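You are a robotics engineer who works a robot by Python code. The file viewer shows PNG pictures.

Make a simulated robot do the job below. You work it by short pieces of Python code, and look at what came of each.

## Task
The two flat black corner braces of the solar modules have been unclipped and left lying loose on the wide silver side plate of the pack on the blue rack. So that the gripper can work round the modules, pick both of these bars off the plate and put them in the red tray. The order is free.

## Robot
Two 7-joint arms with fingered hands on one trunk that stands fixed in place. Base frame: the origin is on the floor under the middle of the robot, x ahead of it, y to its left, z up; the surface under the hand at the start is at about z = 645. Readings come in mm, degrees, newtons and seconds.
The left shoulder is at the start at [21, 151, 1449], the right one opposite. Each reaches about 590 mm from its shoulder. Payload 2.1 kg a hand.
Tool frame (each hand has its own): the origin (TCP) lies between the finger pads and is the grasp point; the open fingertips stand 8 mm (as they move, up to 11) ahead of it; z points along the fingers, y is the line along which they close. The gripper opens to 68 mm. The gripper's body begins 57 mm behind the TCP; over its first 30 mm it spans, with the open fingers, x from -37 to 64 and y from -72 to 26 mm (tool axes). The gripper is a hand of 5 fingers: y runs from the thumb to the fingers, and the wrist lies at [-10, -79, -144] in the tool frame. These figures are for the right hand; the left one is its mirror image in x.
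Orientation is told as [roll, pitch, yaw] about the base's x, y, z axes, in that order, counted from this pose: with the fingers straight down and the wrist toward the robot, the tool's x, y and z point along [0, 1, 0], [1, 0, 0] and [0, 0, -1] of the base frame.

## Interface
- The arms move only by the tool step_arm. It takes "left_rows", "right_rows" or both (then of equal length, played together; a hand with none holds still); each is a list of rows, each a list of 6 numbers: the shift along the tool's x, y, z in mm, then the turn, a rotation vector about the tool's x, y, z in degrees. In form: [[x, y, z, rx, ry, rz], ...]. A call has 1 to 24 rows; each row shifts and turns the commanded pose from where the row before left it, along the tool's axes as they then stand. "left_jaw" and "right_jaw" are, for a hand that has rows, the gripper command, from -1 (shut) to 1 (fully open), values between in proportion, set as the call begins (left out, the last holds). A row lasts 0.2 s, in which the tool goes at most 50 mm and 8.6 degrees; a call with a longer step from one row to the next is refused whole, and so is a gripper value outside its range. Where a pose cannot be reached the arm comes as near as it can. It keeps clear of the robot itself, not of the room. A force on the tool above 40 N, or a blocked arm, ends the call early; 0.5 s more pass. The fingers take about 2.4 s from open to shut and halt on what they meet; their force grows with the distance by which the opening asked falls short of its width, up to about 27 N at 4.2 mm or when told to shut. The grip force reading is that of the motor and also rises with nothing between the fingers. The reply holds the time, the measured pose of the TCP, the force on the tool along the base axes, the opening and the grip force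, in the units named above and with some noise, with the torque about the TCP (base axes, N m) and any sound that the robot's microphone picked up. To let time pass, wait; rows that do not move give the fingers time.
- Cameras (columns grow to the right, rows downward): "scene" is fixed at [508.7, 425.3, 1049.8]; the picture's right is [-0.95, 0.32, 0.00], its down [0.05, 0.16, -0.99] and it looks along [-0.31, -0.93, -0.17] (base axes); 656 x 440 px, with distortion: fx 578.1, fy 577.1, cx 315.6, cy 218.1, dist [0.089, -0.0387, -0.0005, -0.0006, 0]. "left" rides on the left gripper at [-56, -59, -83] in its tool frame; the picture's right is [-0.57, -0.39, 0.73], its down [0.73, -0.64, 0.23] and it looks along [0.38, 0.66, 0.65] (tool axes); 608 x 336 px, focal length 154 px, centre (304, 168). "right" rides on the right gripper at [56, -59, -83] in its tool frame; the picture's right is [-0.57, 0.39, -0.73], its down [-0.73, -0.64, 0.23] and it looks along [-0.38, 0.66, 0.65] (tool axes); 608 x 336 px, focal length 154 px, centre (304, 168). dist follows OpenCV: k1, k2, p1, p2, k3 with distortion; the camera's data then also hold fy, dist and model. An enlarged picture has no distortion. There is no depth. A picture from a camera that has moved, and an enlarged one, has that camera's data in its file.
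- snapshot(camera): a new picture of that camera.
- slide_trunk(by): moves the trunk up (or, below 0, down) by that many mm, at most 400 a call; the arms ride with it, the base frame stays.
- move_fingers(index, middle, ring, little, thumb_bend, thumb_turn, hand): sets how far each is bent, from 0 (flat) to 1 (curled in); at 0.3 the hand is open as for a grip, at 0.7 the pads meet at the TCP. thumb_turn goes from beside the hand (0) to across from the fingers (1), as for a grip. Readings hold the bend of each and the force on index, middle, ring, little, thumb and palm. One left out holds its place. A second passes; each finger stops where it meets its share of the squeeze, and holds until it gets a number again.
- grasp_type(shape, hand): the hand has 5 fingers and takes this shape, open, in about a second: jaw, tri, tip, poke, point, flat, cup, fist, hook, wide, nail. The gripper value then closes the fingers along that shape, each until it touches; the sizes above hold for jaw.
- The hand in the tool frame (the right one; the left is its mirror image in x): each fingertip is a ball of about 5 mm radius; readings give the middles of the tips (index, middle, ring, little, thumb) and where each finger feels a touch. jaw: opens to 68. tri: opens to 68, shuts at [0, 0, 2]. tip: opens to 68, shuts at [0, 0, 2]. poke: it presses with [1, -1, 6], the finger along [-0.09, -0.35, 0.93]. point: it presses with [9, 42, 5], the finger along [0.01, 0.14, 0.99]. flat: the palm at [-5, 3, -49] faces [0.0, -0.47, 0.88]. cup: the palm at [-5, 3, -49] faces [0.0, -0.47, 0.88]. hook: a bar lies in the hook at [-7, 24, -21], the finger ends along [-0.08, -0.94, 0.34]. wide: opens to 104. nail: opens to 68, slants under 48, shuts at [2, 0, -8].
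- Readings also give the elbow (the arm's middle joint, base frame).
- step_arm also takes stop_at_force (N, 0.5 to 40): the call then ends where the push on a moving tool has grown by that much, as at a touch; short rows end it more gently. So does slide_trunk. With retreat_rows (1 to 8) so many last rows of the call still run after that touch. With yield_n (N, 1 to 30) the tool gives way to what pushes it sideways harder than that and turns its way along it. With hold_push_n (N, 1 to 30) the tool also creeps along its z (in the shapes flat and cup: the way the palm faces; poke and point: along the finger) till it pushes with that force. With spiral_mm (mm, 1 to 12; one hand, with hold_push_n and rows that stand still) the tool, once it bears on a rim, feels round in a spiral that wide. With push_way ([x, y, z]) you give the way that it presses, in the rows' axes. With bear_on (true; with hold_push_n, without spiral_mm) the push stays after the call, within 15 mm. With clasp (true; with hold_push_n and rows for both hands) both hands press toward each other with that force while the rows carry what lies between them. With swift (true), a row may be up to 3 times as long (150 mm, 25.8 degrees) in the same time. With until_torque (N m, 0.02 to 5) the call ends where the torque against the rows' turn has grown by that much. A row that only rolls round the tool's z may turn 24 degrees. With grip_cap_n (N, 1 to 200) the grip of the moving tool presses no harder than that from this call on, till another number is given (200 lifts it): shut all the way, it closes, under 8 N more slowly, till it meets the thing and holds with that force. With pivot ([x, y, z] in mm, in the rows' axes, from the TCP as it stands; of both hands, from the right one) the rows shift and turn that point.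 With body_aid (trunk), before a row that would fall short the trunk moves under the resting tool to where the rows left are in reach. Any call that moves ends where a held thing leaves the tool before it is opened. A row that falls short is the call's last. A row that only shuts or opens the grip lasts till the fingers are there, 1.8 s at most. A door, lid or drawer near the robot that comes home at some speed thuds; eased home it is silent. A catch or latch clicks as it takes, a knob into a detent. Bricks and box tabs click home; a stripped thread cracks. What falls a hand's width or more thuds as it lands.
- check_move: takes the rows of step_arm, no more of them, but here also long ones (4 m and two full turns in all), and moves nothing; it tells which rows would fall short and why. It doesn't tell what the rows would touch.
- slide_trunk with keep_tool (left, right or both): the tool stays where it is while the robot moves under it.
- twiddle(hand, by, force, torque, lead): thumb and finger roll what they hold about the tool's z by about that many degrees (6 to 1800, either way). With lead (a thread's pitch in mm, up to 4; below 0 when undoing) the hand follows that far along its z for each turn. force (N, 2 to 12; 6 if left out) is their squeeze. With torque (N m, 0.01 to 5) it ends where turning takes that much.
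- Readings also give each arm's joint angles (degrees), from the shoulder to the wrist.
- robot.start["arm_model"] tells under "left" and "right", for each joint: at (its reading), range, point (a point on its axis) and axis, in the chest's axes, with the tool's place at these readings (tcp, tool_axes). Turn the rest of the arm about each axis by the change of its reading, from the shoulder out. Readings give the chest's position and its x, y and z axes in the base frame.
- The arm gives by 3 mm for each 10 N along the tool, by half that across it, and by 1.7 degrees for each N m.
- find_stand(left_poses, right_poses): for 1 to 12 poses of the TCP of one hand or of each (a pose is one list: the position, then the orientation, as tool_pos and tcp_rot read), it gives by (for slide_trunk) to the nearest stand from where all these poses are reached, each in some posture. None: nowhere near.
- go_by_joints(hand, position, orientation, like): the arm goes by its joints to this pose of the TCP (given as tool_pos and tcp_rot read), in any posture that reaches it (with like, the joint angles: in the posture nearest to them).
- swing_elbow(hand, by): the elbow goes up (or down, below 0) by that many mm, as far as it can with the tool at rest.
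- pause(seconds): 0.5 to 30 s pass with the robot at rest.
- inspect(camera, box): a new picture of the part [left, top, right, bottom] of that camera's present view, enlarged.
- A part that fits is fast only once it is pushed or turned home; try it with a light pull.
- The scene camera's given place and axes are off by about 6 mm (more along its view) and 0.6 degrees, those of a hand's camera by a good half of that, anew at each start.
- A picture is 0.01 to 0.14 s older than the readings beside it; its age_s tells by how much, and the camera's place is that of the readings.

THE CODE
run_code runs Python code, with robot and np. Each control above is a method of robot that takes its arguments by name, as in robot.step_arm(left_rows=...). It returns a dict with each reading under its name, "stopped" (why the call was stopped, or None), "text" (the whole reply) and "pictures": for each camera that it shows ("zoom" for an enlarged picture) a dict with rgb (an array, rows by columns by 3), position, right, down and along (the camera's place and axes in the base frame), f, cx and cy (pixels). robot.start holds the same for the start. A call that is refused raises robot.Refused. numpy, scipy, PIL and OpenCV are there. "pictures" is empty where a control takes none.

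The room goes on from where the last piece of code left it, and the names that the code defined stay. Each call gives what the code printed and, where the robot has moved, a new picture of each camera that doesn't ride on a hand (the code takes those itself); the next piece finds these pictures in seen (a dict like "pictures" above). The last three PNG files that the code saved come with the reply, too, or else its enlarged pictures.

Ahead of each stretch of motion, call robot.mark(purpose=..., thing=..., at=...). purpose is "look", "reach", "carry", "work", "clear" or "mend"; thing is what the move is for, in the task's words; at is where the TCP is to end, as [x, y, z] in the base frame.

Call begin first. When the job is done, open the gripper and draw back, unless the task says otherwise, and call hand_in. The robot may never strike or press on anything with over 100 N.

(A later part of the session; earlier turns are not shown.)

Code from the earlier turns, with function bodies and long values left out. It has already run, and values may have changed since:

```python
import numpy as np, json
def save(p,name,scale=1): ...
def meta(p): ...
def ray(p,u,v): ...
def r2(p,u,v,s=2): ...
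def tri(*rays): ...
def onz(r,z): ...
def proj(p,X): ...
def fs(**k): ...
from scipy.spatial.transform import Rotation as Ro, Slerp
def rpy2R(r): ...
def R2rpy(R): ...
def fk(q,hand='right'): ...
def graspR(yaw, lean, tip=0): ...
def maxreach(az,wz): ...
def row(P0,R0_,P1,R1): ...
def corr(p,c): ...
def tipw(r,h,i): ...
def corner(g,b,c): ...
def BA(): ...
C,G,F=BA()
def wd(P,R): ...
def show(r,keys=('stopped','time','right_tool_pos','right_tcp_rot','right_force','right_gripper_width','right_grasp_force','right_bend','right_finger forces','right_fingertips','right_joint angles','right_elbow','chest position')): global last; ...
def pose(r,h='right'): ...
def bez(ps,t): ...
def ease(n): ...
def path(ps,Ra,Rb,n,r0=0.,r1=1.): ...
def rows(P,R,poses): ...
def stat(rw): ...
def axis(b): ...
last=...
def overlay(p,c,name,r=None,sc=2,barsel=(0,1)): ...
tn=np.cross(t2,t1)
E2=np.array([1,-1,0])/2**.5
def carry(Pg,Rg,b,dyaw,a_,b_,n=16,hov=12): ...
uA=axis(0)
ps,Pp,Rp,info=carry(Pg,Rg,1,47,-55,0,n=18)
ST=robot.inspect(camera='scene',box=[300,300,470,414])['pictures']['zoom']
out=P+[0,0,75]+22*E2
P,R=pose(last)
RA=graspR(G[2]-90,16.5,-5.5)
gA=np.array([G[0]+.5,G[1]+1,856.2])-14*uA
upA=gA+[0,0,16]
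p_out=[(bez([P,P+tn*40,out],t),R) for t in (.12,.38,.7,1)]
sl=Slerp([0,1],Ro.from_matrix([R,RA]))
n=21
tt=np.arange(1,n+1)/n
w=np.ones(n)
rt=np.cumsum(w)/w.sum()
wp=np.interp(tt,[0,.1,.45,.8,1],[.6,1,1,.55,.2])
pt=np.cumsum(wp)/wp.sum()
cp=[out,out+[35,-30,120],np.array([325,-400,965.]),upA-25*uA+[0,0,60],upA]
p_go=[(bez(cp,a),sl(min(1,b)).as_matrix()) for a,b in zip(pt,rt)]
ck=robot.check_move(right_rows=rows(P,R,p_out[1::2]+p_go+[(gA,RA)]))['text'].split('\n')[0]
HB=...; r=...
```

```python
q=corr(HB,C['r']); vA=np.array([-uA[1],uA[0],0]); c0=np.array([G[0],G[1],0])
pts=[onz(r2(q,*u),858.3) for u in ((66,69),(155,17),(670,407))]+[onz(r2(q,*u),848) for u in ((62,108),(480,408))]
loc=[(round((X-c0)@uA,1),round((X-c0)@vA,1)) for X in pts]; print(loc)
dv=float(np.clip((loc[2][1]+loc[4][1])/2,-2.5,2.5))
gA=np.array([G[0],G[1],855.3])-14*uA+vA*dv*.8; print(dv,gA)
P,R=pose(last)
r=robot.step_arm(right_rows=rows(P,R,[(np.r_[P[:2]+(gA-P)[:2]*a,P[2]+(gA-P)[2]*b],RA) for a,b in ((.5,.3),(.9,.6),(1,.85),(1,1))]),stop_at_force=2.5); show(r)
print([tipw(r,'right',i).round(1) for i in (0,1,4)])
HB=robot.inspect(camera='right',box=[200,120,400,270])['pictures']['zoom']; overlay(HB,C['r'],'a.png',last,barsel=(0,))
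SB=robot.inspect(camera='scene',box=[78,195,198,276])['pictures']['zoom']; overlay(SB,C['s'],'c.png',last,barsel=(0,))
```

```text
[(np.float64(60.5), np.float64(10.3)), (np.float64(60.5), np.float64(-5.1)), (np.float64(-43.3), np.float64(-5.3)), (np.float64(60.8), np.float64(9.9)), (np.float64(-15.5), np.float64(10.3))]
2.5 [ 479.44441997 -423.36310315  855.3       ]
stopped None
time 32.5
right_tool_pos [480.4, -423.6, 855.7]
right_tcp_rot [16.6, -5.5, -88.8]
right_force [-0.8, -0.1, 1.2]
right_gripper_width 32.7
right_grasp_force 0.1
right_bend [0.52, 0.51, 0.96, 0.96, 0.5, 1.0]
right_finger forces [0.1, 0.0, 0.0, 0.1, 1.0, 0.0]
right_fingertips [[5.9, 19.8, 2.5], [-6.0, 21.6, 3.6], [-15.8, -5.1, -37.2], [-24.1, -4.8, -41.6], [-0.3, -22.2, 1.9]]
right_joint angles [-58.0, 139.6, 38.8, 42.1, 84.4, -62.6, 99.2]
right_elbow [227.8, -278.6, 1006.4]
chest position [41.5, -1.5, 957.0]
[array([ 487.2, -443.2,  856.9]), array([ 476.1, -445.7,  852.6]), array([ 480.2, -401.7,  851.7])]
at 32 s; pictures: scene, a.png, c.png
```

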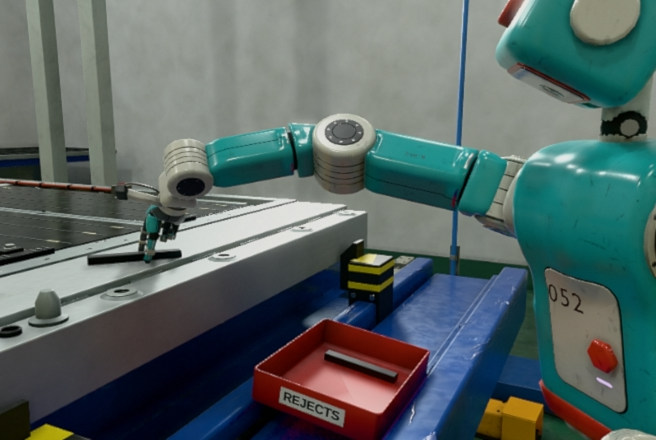

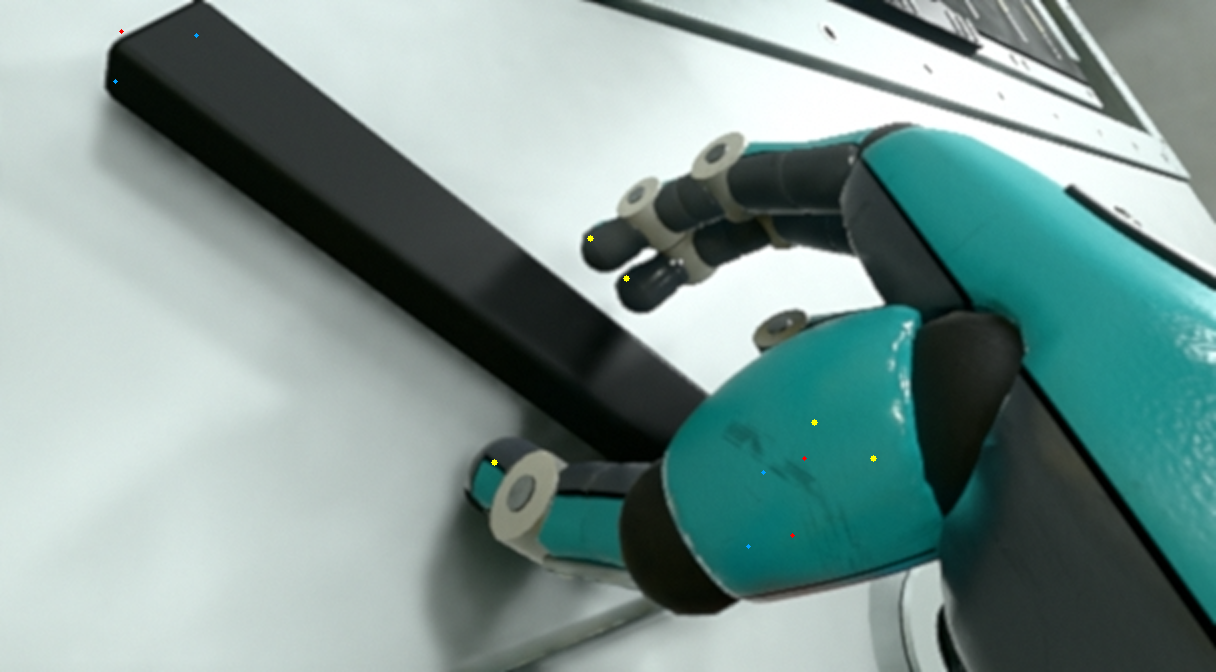

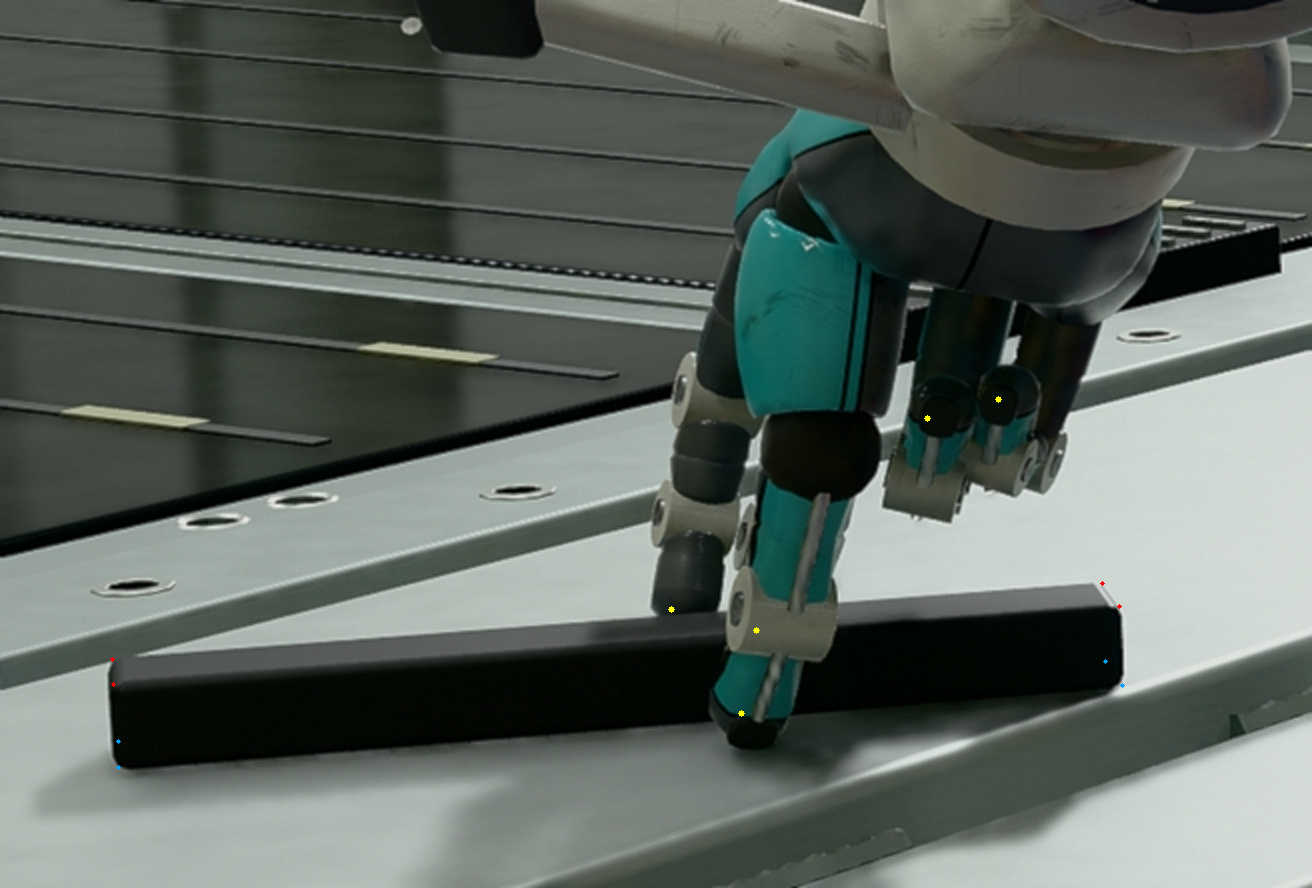

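```python
P,R=pose(last); R2_=R@Ro.from_euler('x',2.5,degrees=True).as_matrix()
r=robot.step_arm(right_rows=[row(P,R,P+[0,0,-.9],R2_)]+[[0]*6]*6,right_jaw=-1,grip_cap_n=14); show(r); print(r.get('right_touch'))
print([tipw(r,'right',i).round(1) for i in (0,1,4)])
HB=robot.inspect(camera='right',box=[200,110,400,270])['pictures']['zoom']; overlay(HB,C['r'],'a.png',last,barsel=(0,))
SB=robot.inspect(camera='scene',box=[78,195,198,276])['pictures']['zoom']; overlay(SB,C['s'],'c.png',last,barsel=(0,))
rg=last; Pg,Rg=pose(rg)
for cand in [(70,25,20),(75,25,15),(80,28,10),(85,28,5),(90,30,3),(100,30,0)]:
    ps,Pp,Rp,info=carry(Pg,Rg,0,*cand,n=20); rr=rows(Pg,Rg,ps+[(Pp,Rp)])
    print('A',cand,Pp.round(),info,stat(rr),robot.check_move(right_rows=rr)['text'].split('\n')[0][:170])
```

```text
stopped None
time 34.2
right_tool_pos [480.9, -424.0, 855.0]
right_tcp_rot [16.7, -2.9, -88.0]
right_force [0.2, -0.4, 1.0]
right_gripper_width 11.4
right_grasp_force 13.8
right_bend [0.63, 0.64, 0.99, 1.0, 0.61, 1.0]
right_finger forces [6.6, 8.0, 0.0, 0.1, 13.5, 0.1]
right_fingertips [[7.9, 9.3, 3.3], [-6.1, 9.4, 1.9], [-15.9, -4.8, -39.5], [-23.8, -5.2, -43.2], [0.5, -12.2, 2.1]]
right_joint angles [-58.5, 138.9, 40.5, 40.4, 86.7, -62.1, 95.9]
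right_elbow [226.0, -285.6, 1000.6]
chest position [41.7, -1.5, 956.9]
[[7.1, 7.8, 1.8], [-6.1, 7.8, 3.8], None, None, [0.2, -9.8, 1.7]]
[array([ 489.7, -433. ,  854.6]), array([ 475.9, -433.7,  851.9]), array([ 481.6, -411.9,  852.5])]
A (70, 25, 20) [ 247. -301.  687.] {'pack': 36, 'wall': 20, 'wmin': 188, 'wmax': 414} (21, np.float64(29.7), np.float64(6.0)) every row is in reach
A (75, 25, 15) [ 244. -298.  687.] {'pack': 36, 'wall': 21, 'wmin': 191, 'wmax': 414} (21, np.float64(29.9), np.float64(6.5)) every row is in reach
A (80, 28, 10) [ 244. -293.  686.] {'pack': 36, 'wall': 21, 'wmin': 193, 'wmax': 414} (21, np.float64(30.1), np.float64(6.9)) every row is in reach
A (85, 28, 5) [ 242. -289.  686.] {'pack': 36, 'wall': 23, 'wmin': 196, 'wmax': 414} (21, np.float64(30.4), np.float64(7.3)) every row is in reach
A (90, 30, 3) [ 243. -287.  686.] {'pack': 35, 'wall': 21, 'wmin': 201, 'wmax': 414} (21, np.float64(30.5), np.float64(7.7)) every row is in reach
A (100, 30, 0) [ 243. -284.  685.] {'pack': 35, 'wall': 18, 'wmin': 212, 'wmax': 414} (21, np.float64(30.6), np.float64(8.6)) every row is in reach
at 34 s; pictures: scene, a.png, c.png
```

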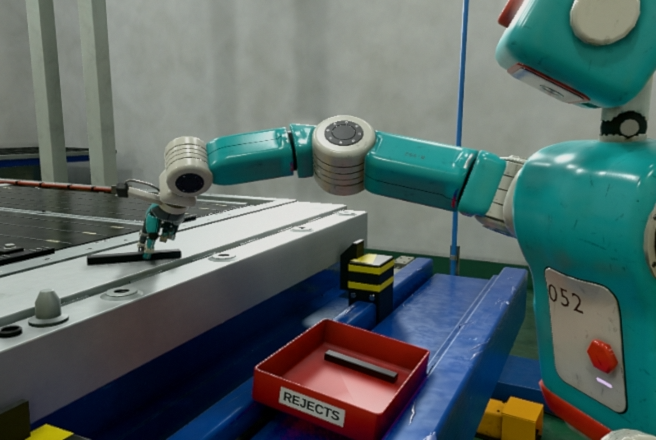

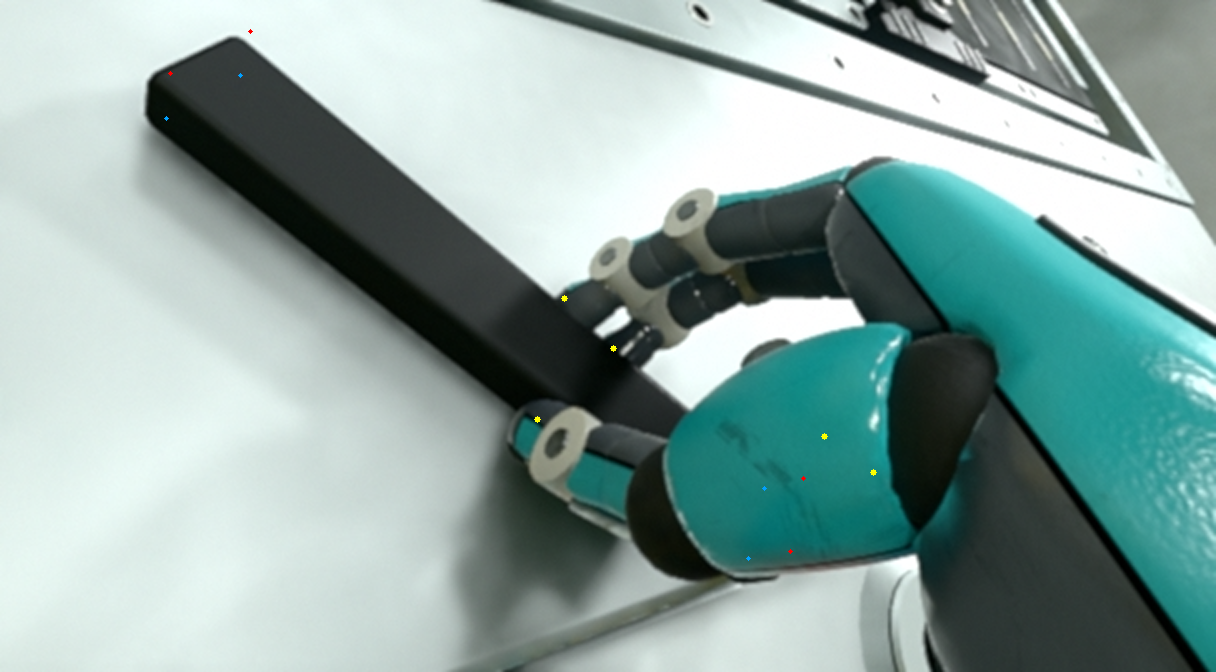

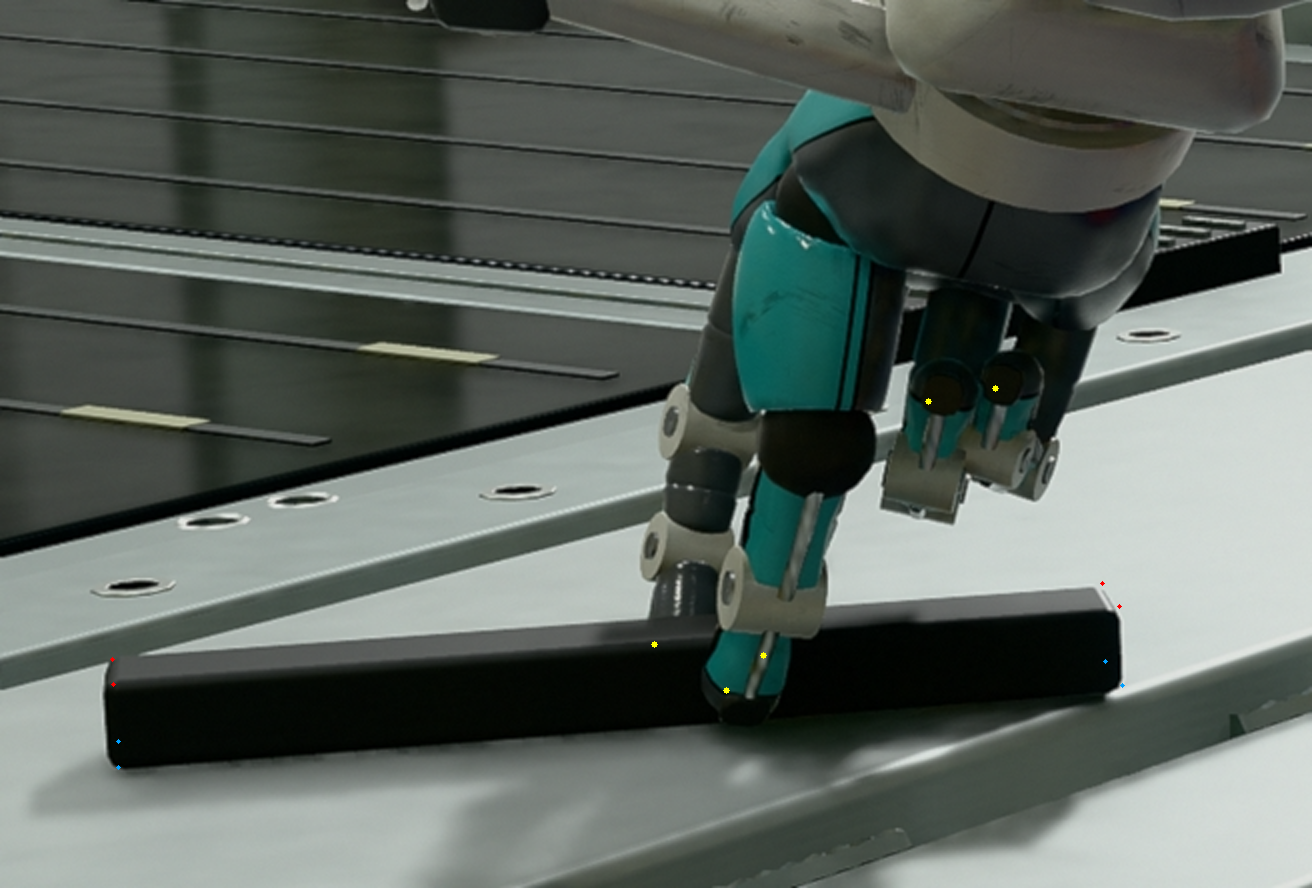

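```python
ps,Pp,Rp,info=carry(Pg,Rg,0,83,28,7,n=20); rr=rows(Pg,Rg,ps)
ck=robot.check_move(right_rows=rr)['text'].split('\n')[0]; print(info,stat(rr),ck,Pp)
if ck.startswith('every'):
    robot.mark(purpose='carry',thing='flat black corner brace (second) to the red tray',at=list(map(float,Pp)))
    r=robot.step_arm(right_rows=rr); show(r); print(r['text'].split('time:')[0],ps[-1][0],R2rpy(Rp))
    H=robot.snapshot(camera='right')['pictures']['right']; save(H,'h.png',2)
    ST=robot.inspect(camera='scene',box=[240,280,480,440])['pictures']['zoom']; save(ST,'st.png',2)
```

```text
{'pack': 36, 'wall': 22, 'wmin': 194, 'wmax': 414} (20, np.float64(30.3), np.float64(7.1)) every row is in reach [ 242.51690117 -290.571411    685.89997879]
stopped None
time 39.4
right_tool_pos [240.2, -289.1, 697.4]
right_tcp_rot [12.2, -8.2, -4.7]
right_force [0.0, 0.1, -0.2]
right_gripper_width 10.8
right_grasp_force 14.4
right_bend [0.65, 0.64, 1.0, 1.0, 0.61, 1.0]
right_finger forces [7.0, 6.4, 0.0, 0.0, 13.4, 0.0]
right_fingertips [[5.1, 9.9, 2.1], [-7.1, 10.6, 3.3], [-16.0, -3.4, -43.2], [-23.9, -4.3, -46.2], [-1.7, -11.8, 1.6]]
right_joint angles [-24.5, 18.3, 44.9, 128.1, 60.4, -67.2, -13.6]
right_elbow [-43.1, -235.7, 779.0]
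chest position [39.3, -0.3, 959.4]
 [ 241.44212147 -289.5085811   697.80439987] [12.03616354 -8.45364988 -4.53787105]
at 39 s; pictures: scene, h.png, st.png
```

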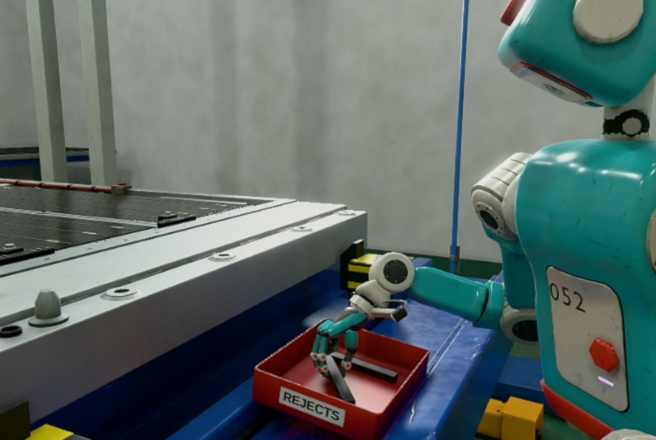

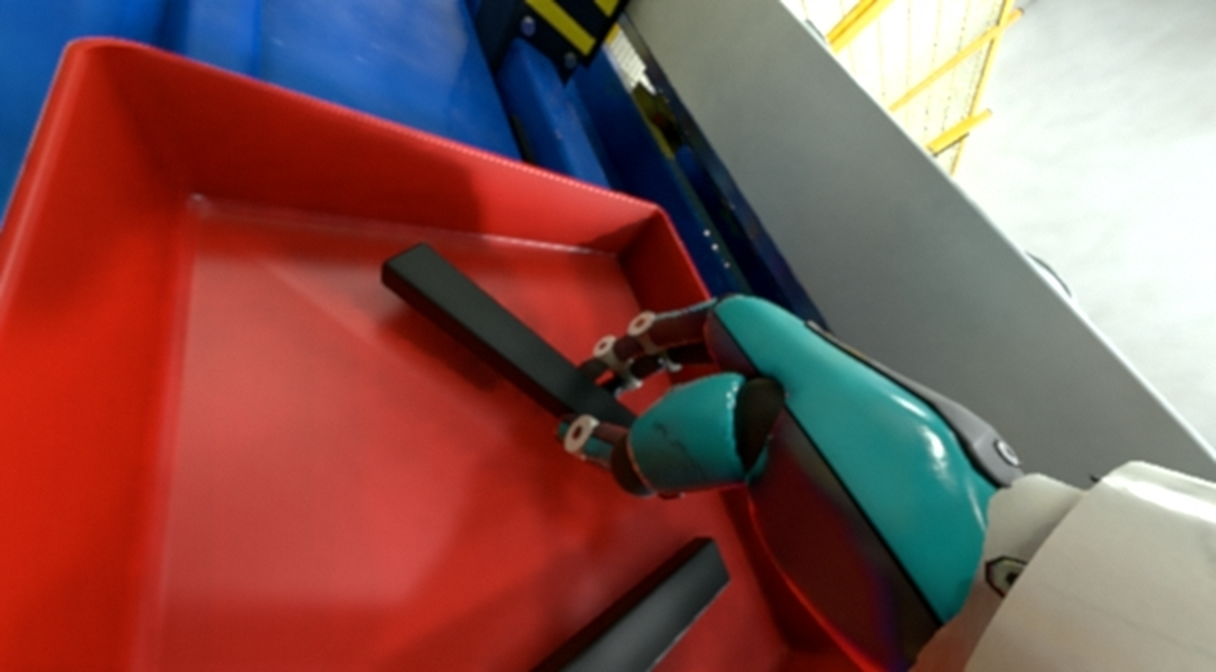

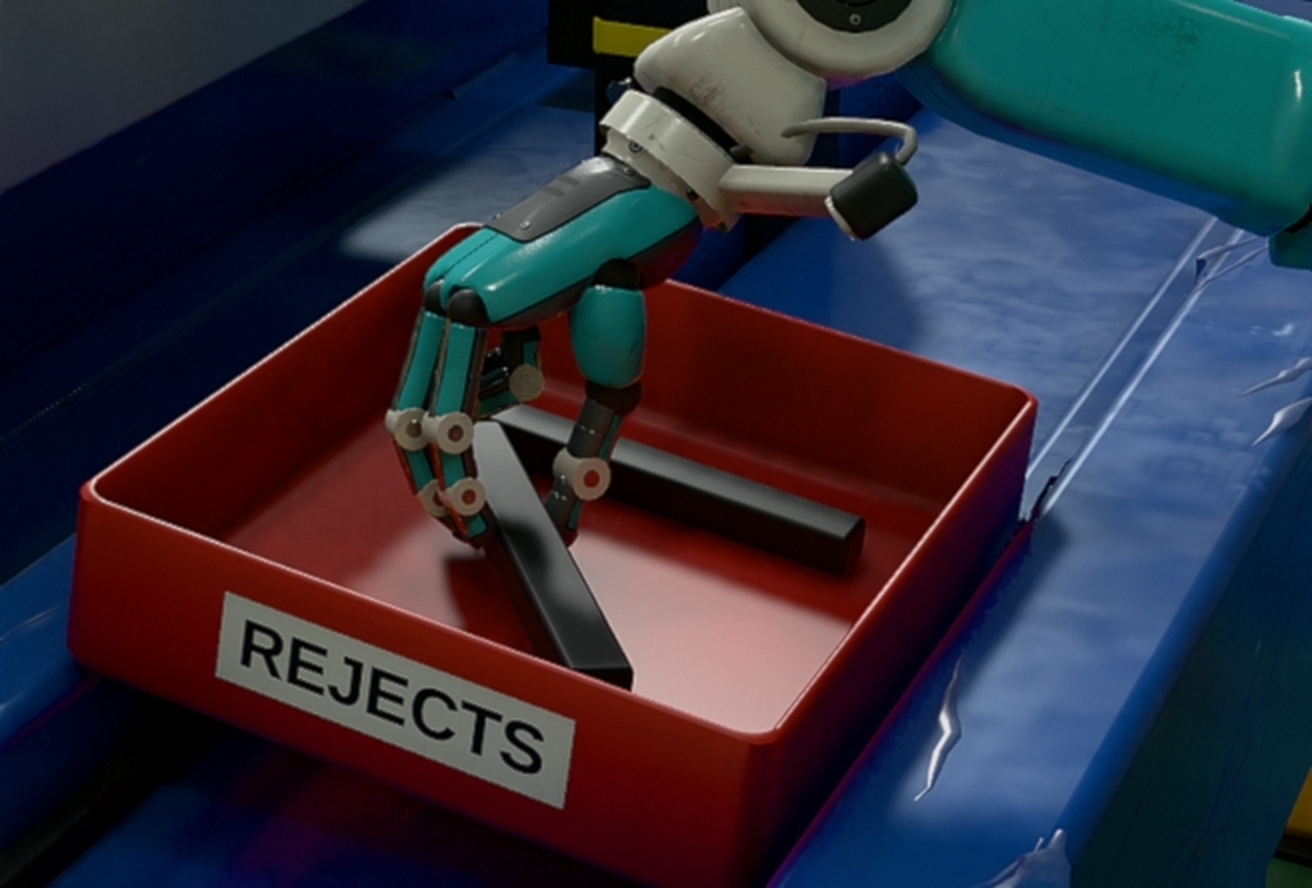

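```python
P,R=pose(last)
r=robot.step_arm(right_rows=rows(P,R,[(P-tn*d,R) for d in (5,9,12,14,16,18,20)]),stop_at_force=2.5); show(r); print((pose(r)[0]-Pp)@tn)
ST=robot.inspect(camera='scene',box=[270,310,440,424])['pictures']['zoom']; save(ST,'st.png',2)
P,R=pose(last); end=P+[0,-55,135]
p_out=path([P,P+tn*60,end],R,R,8); print([round(wd(p,R)) for p,_ in p_out],end@E2,robot.check_move(right_rows=rows(P,R,p_out))['text'])
```

```text
stopped stopped in row 5 (right hand): the force on the tool changed by as much as was asked; the commanded pose now lies on the row's line, as far along as the tool got
time 40.8
right_tool_pos [242.5, -291.3, 685.7]
right_tcp_rot [12.2, -8.2, -4.7]
right_force [-0.1, 0.7, -0.5]
right_gripper_width 11.0
right_grasp_force 14.4
right_bend [0.65, 0.64, 1.0, 1.0, 0.61, 1.0]
right_finger forces [7.0, 6.7, 0.0, 0.0, 13.6, 0.0]
right_fingertips [[5.1, 9.9, 2.1], [-7.5, 8.5, 2.6], [-16.0, -3.4, -43.2], [-23.9, -4.3, -46.2], [0.1, -12.3, 2.0]]
right_joint angles [-24.0, 17.8, 43.3, 125.4, 59.9, -65.2, -15.8]
right_elbow [-37.1, -230.5, 778.3]
chest position [39.2, -0.2, 959.4]
-0.26140274010288694
[232, 224, 218, 215, 217, 225, 234, 242] 416.34447276263916 every row is in reach
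right fingertips at the last pose, as now bent (base frame): [[253.0, -340.0, 821.0], [251.0, -352.0, 818.0], [231.0, -369.0, 858.0], [230.0, -377.0, 860.0], [231.0, -343.0, 817.0]]
at 41 s; pictures: scene, st.png
```

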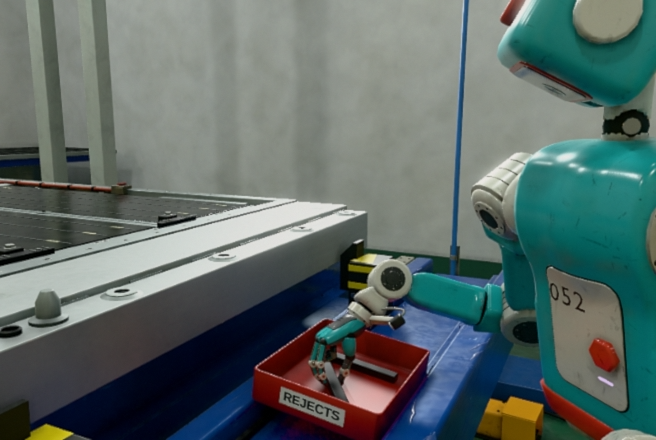

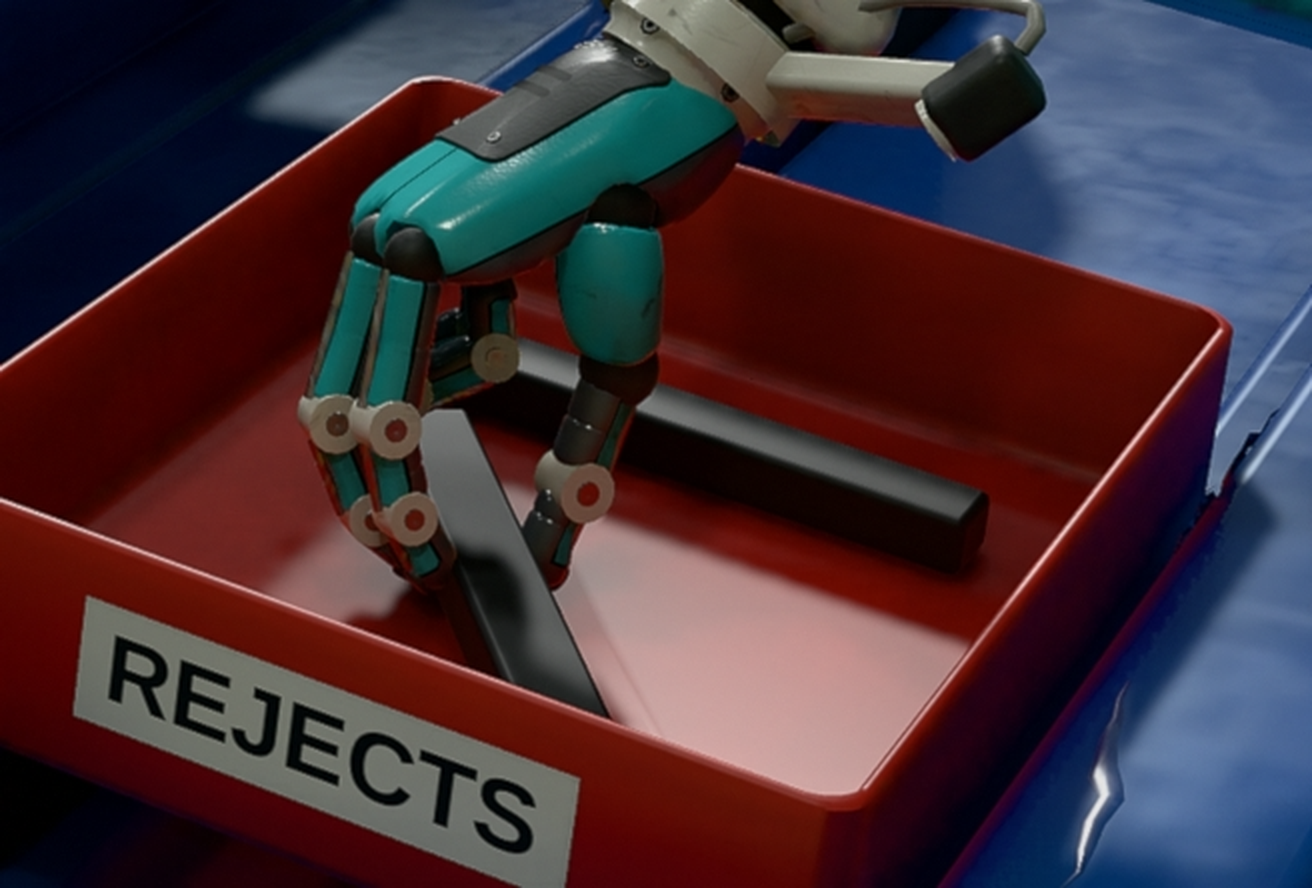

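```python
end=P+[-5,-65,165]
robot.mark(purpose='clear',thing='flat black corner brace (second) in the red tray',at=list(map(float,end)))
r=robot.step_arm(right_rows=[[0]*6],right_jaw=-0.05); show(r,('stopped','right_force','right_gripper_width','right_finger forces'))
P,R=pose(last); rr=rows(P,R,path([P,P+tn*70,end],R,R,8)); ck=robot.check_move(right_rows=rr)['text'].split('\n')[0]; print(ck)
if r['right_gripper_width']>26 and ck.startswith('every'):
    r=robot.step_arm(right_rows=rr,right_jaw=1); show(r); print(r['text'].split('time:')[0],r['left_tool_pos'],r['left_force'])
H=robot.snapshot(camera='right')['pictures']['right']; save(H,'h.png',2)
ST=robot.inspect(camera='scene',box=[240,305,440,440])['pictures']['zoom']; save(ST,'st.png',2)
```

```text
stopped None
right_force [0.7, -0.3, -0.8]
right_gripper_width 32.3
right_finger forces [0.0, 0.2, 0.1, 0.0, 0.0, 0.1]
every row is in reach
stopped None
time 44.5
right_tool_pos [236.6, -354.0, 850.0]
right_tcp_rot [12.1, -8.7, -4.7]
right_force [0.1, -0.5, 0.1]
right_gripper_width 62.2
right_grasp_force 0.0
right_bend [0.31, 0.31, 0.95, 0.96, 0.34, 0.98]
right_finger forces [0.1, 0.0, 0.0, 0.0, 0.1, 0.0]
right_fingertips [[4.7, 37.8, 2.3], [-5.8, 37.9, 1.7], [-15.7, -3.3, -37.3], [-23.8, -5.0, -41.4], [0.5, -38.6, 0.7]]
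right_joint angles [-21.5, 46.8, 75.2, 122.6, 86.0, -90.4, 1.0]
right_elbow [-5.4, -325.0, 839.0]
chest position [39.3, -0.8, 959.4]
 [205.1, 90.3, 625.8] [-0.3, -0.3, -0.5]
at 45 s; pictures: scene, h.png, st.png
```

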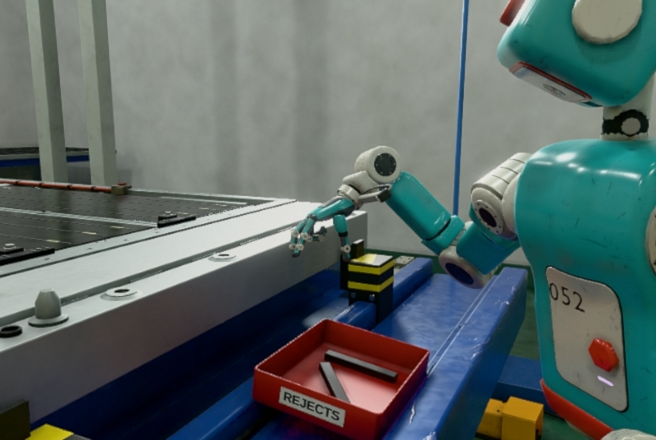

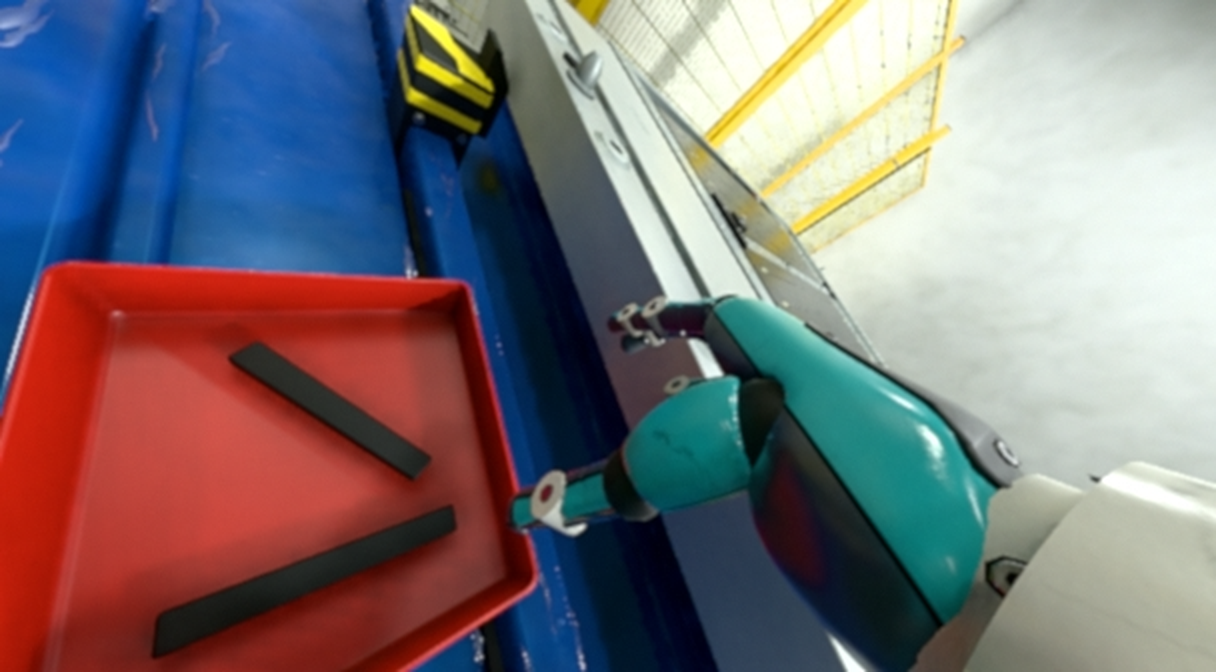

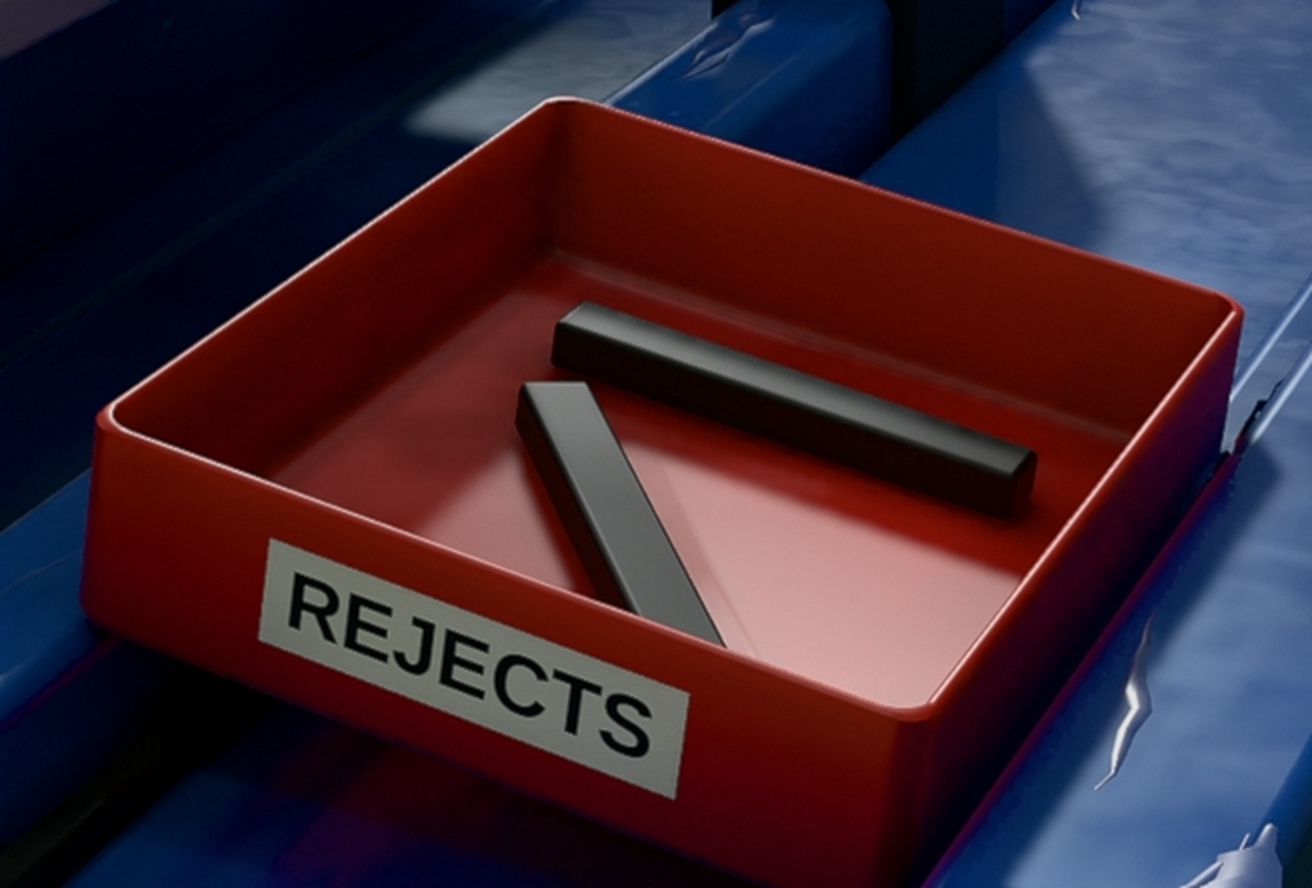

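Request:
hand_in()

```text
Handed in.
```

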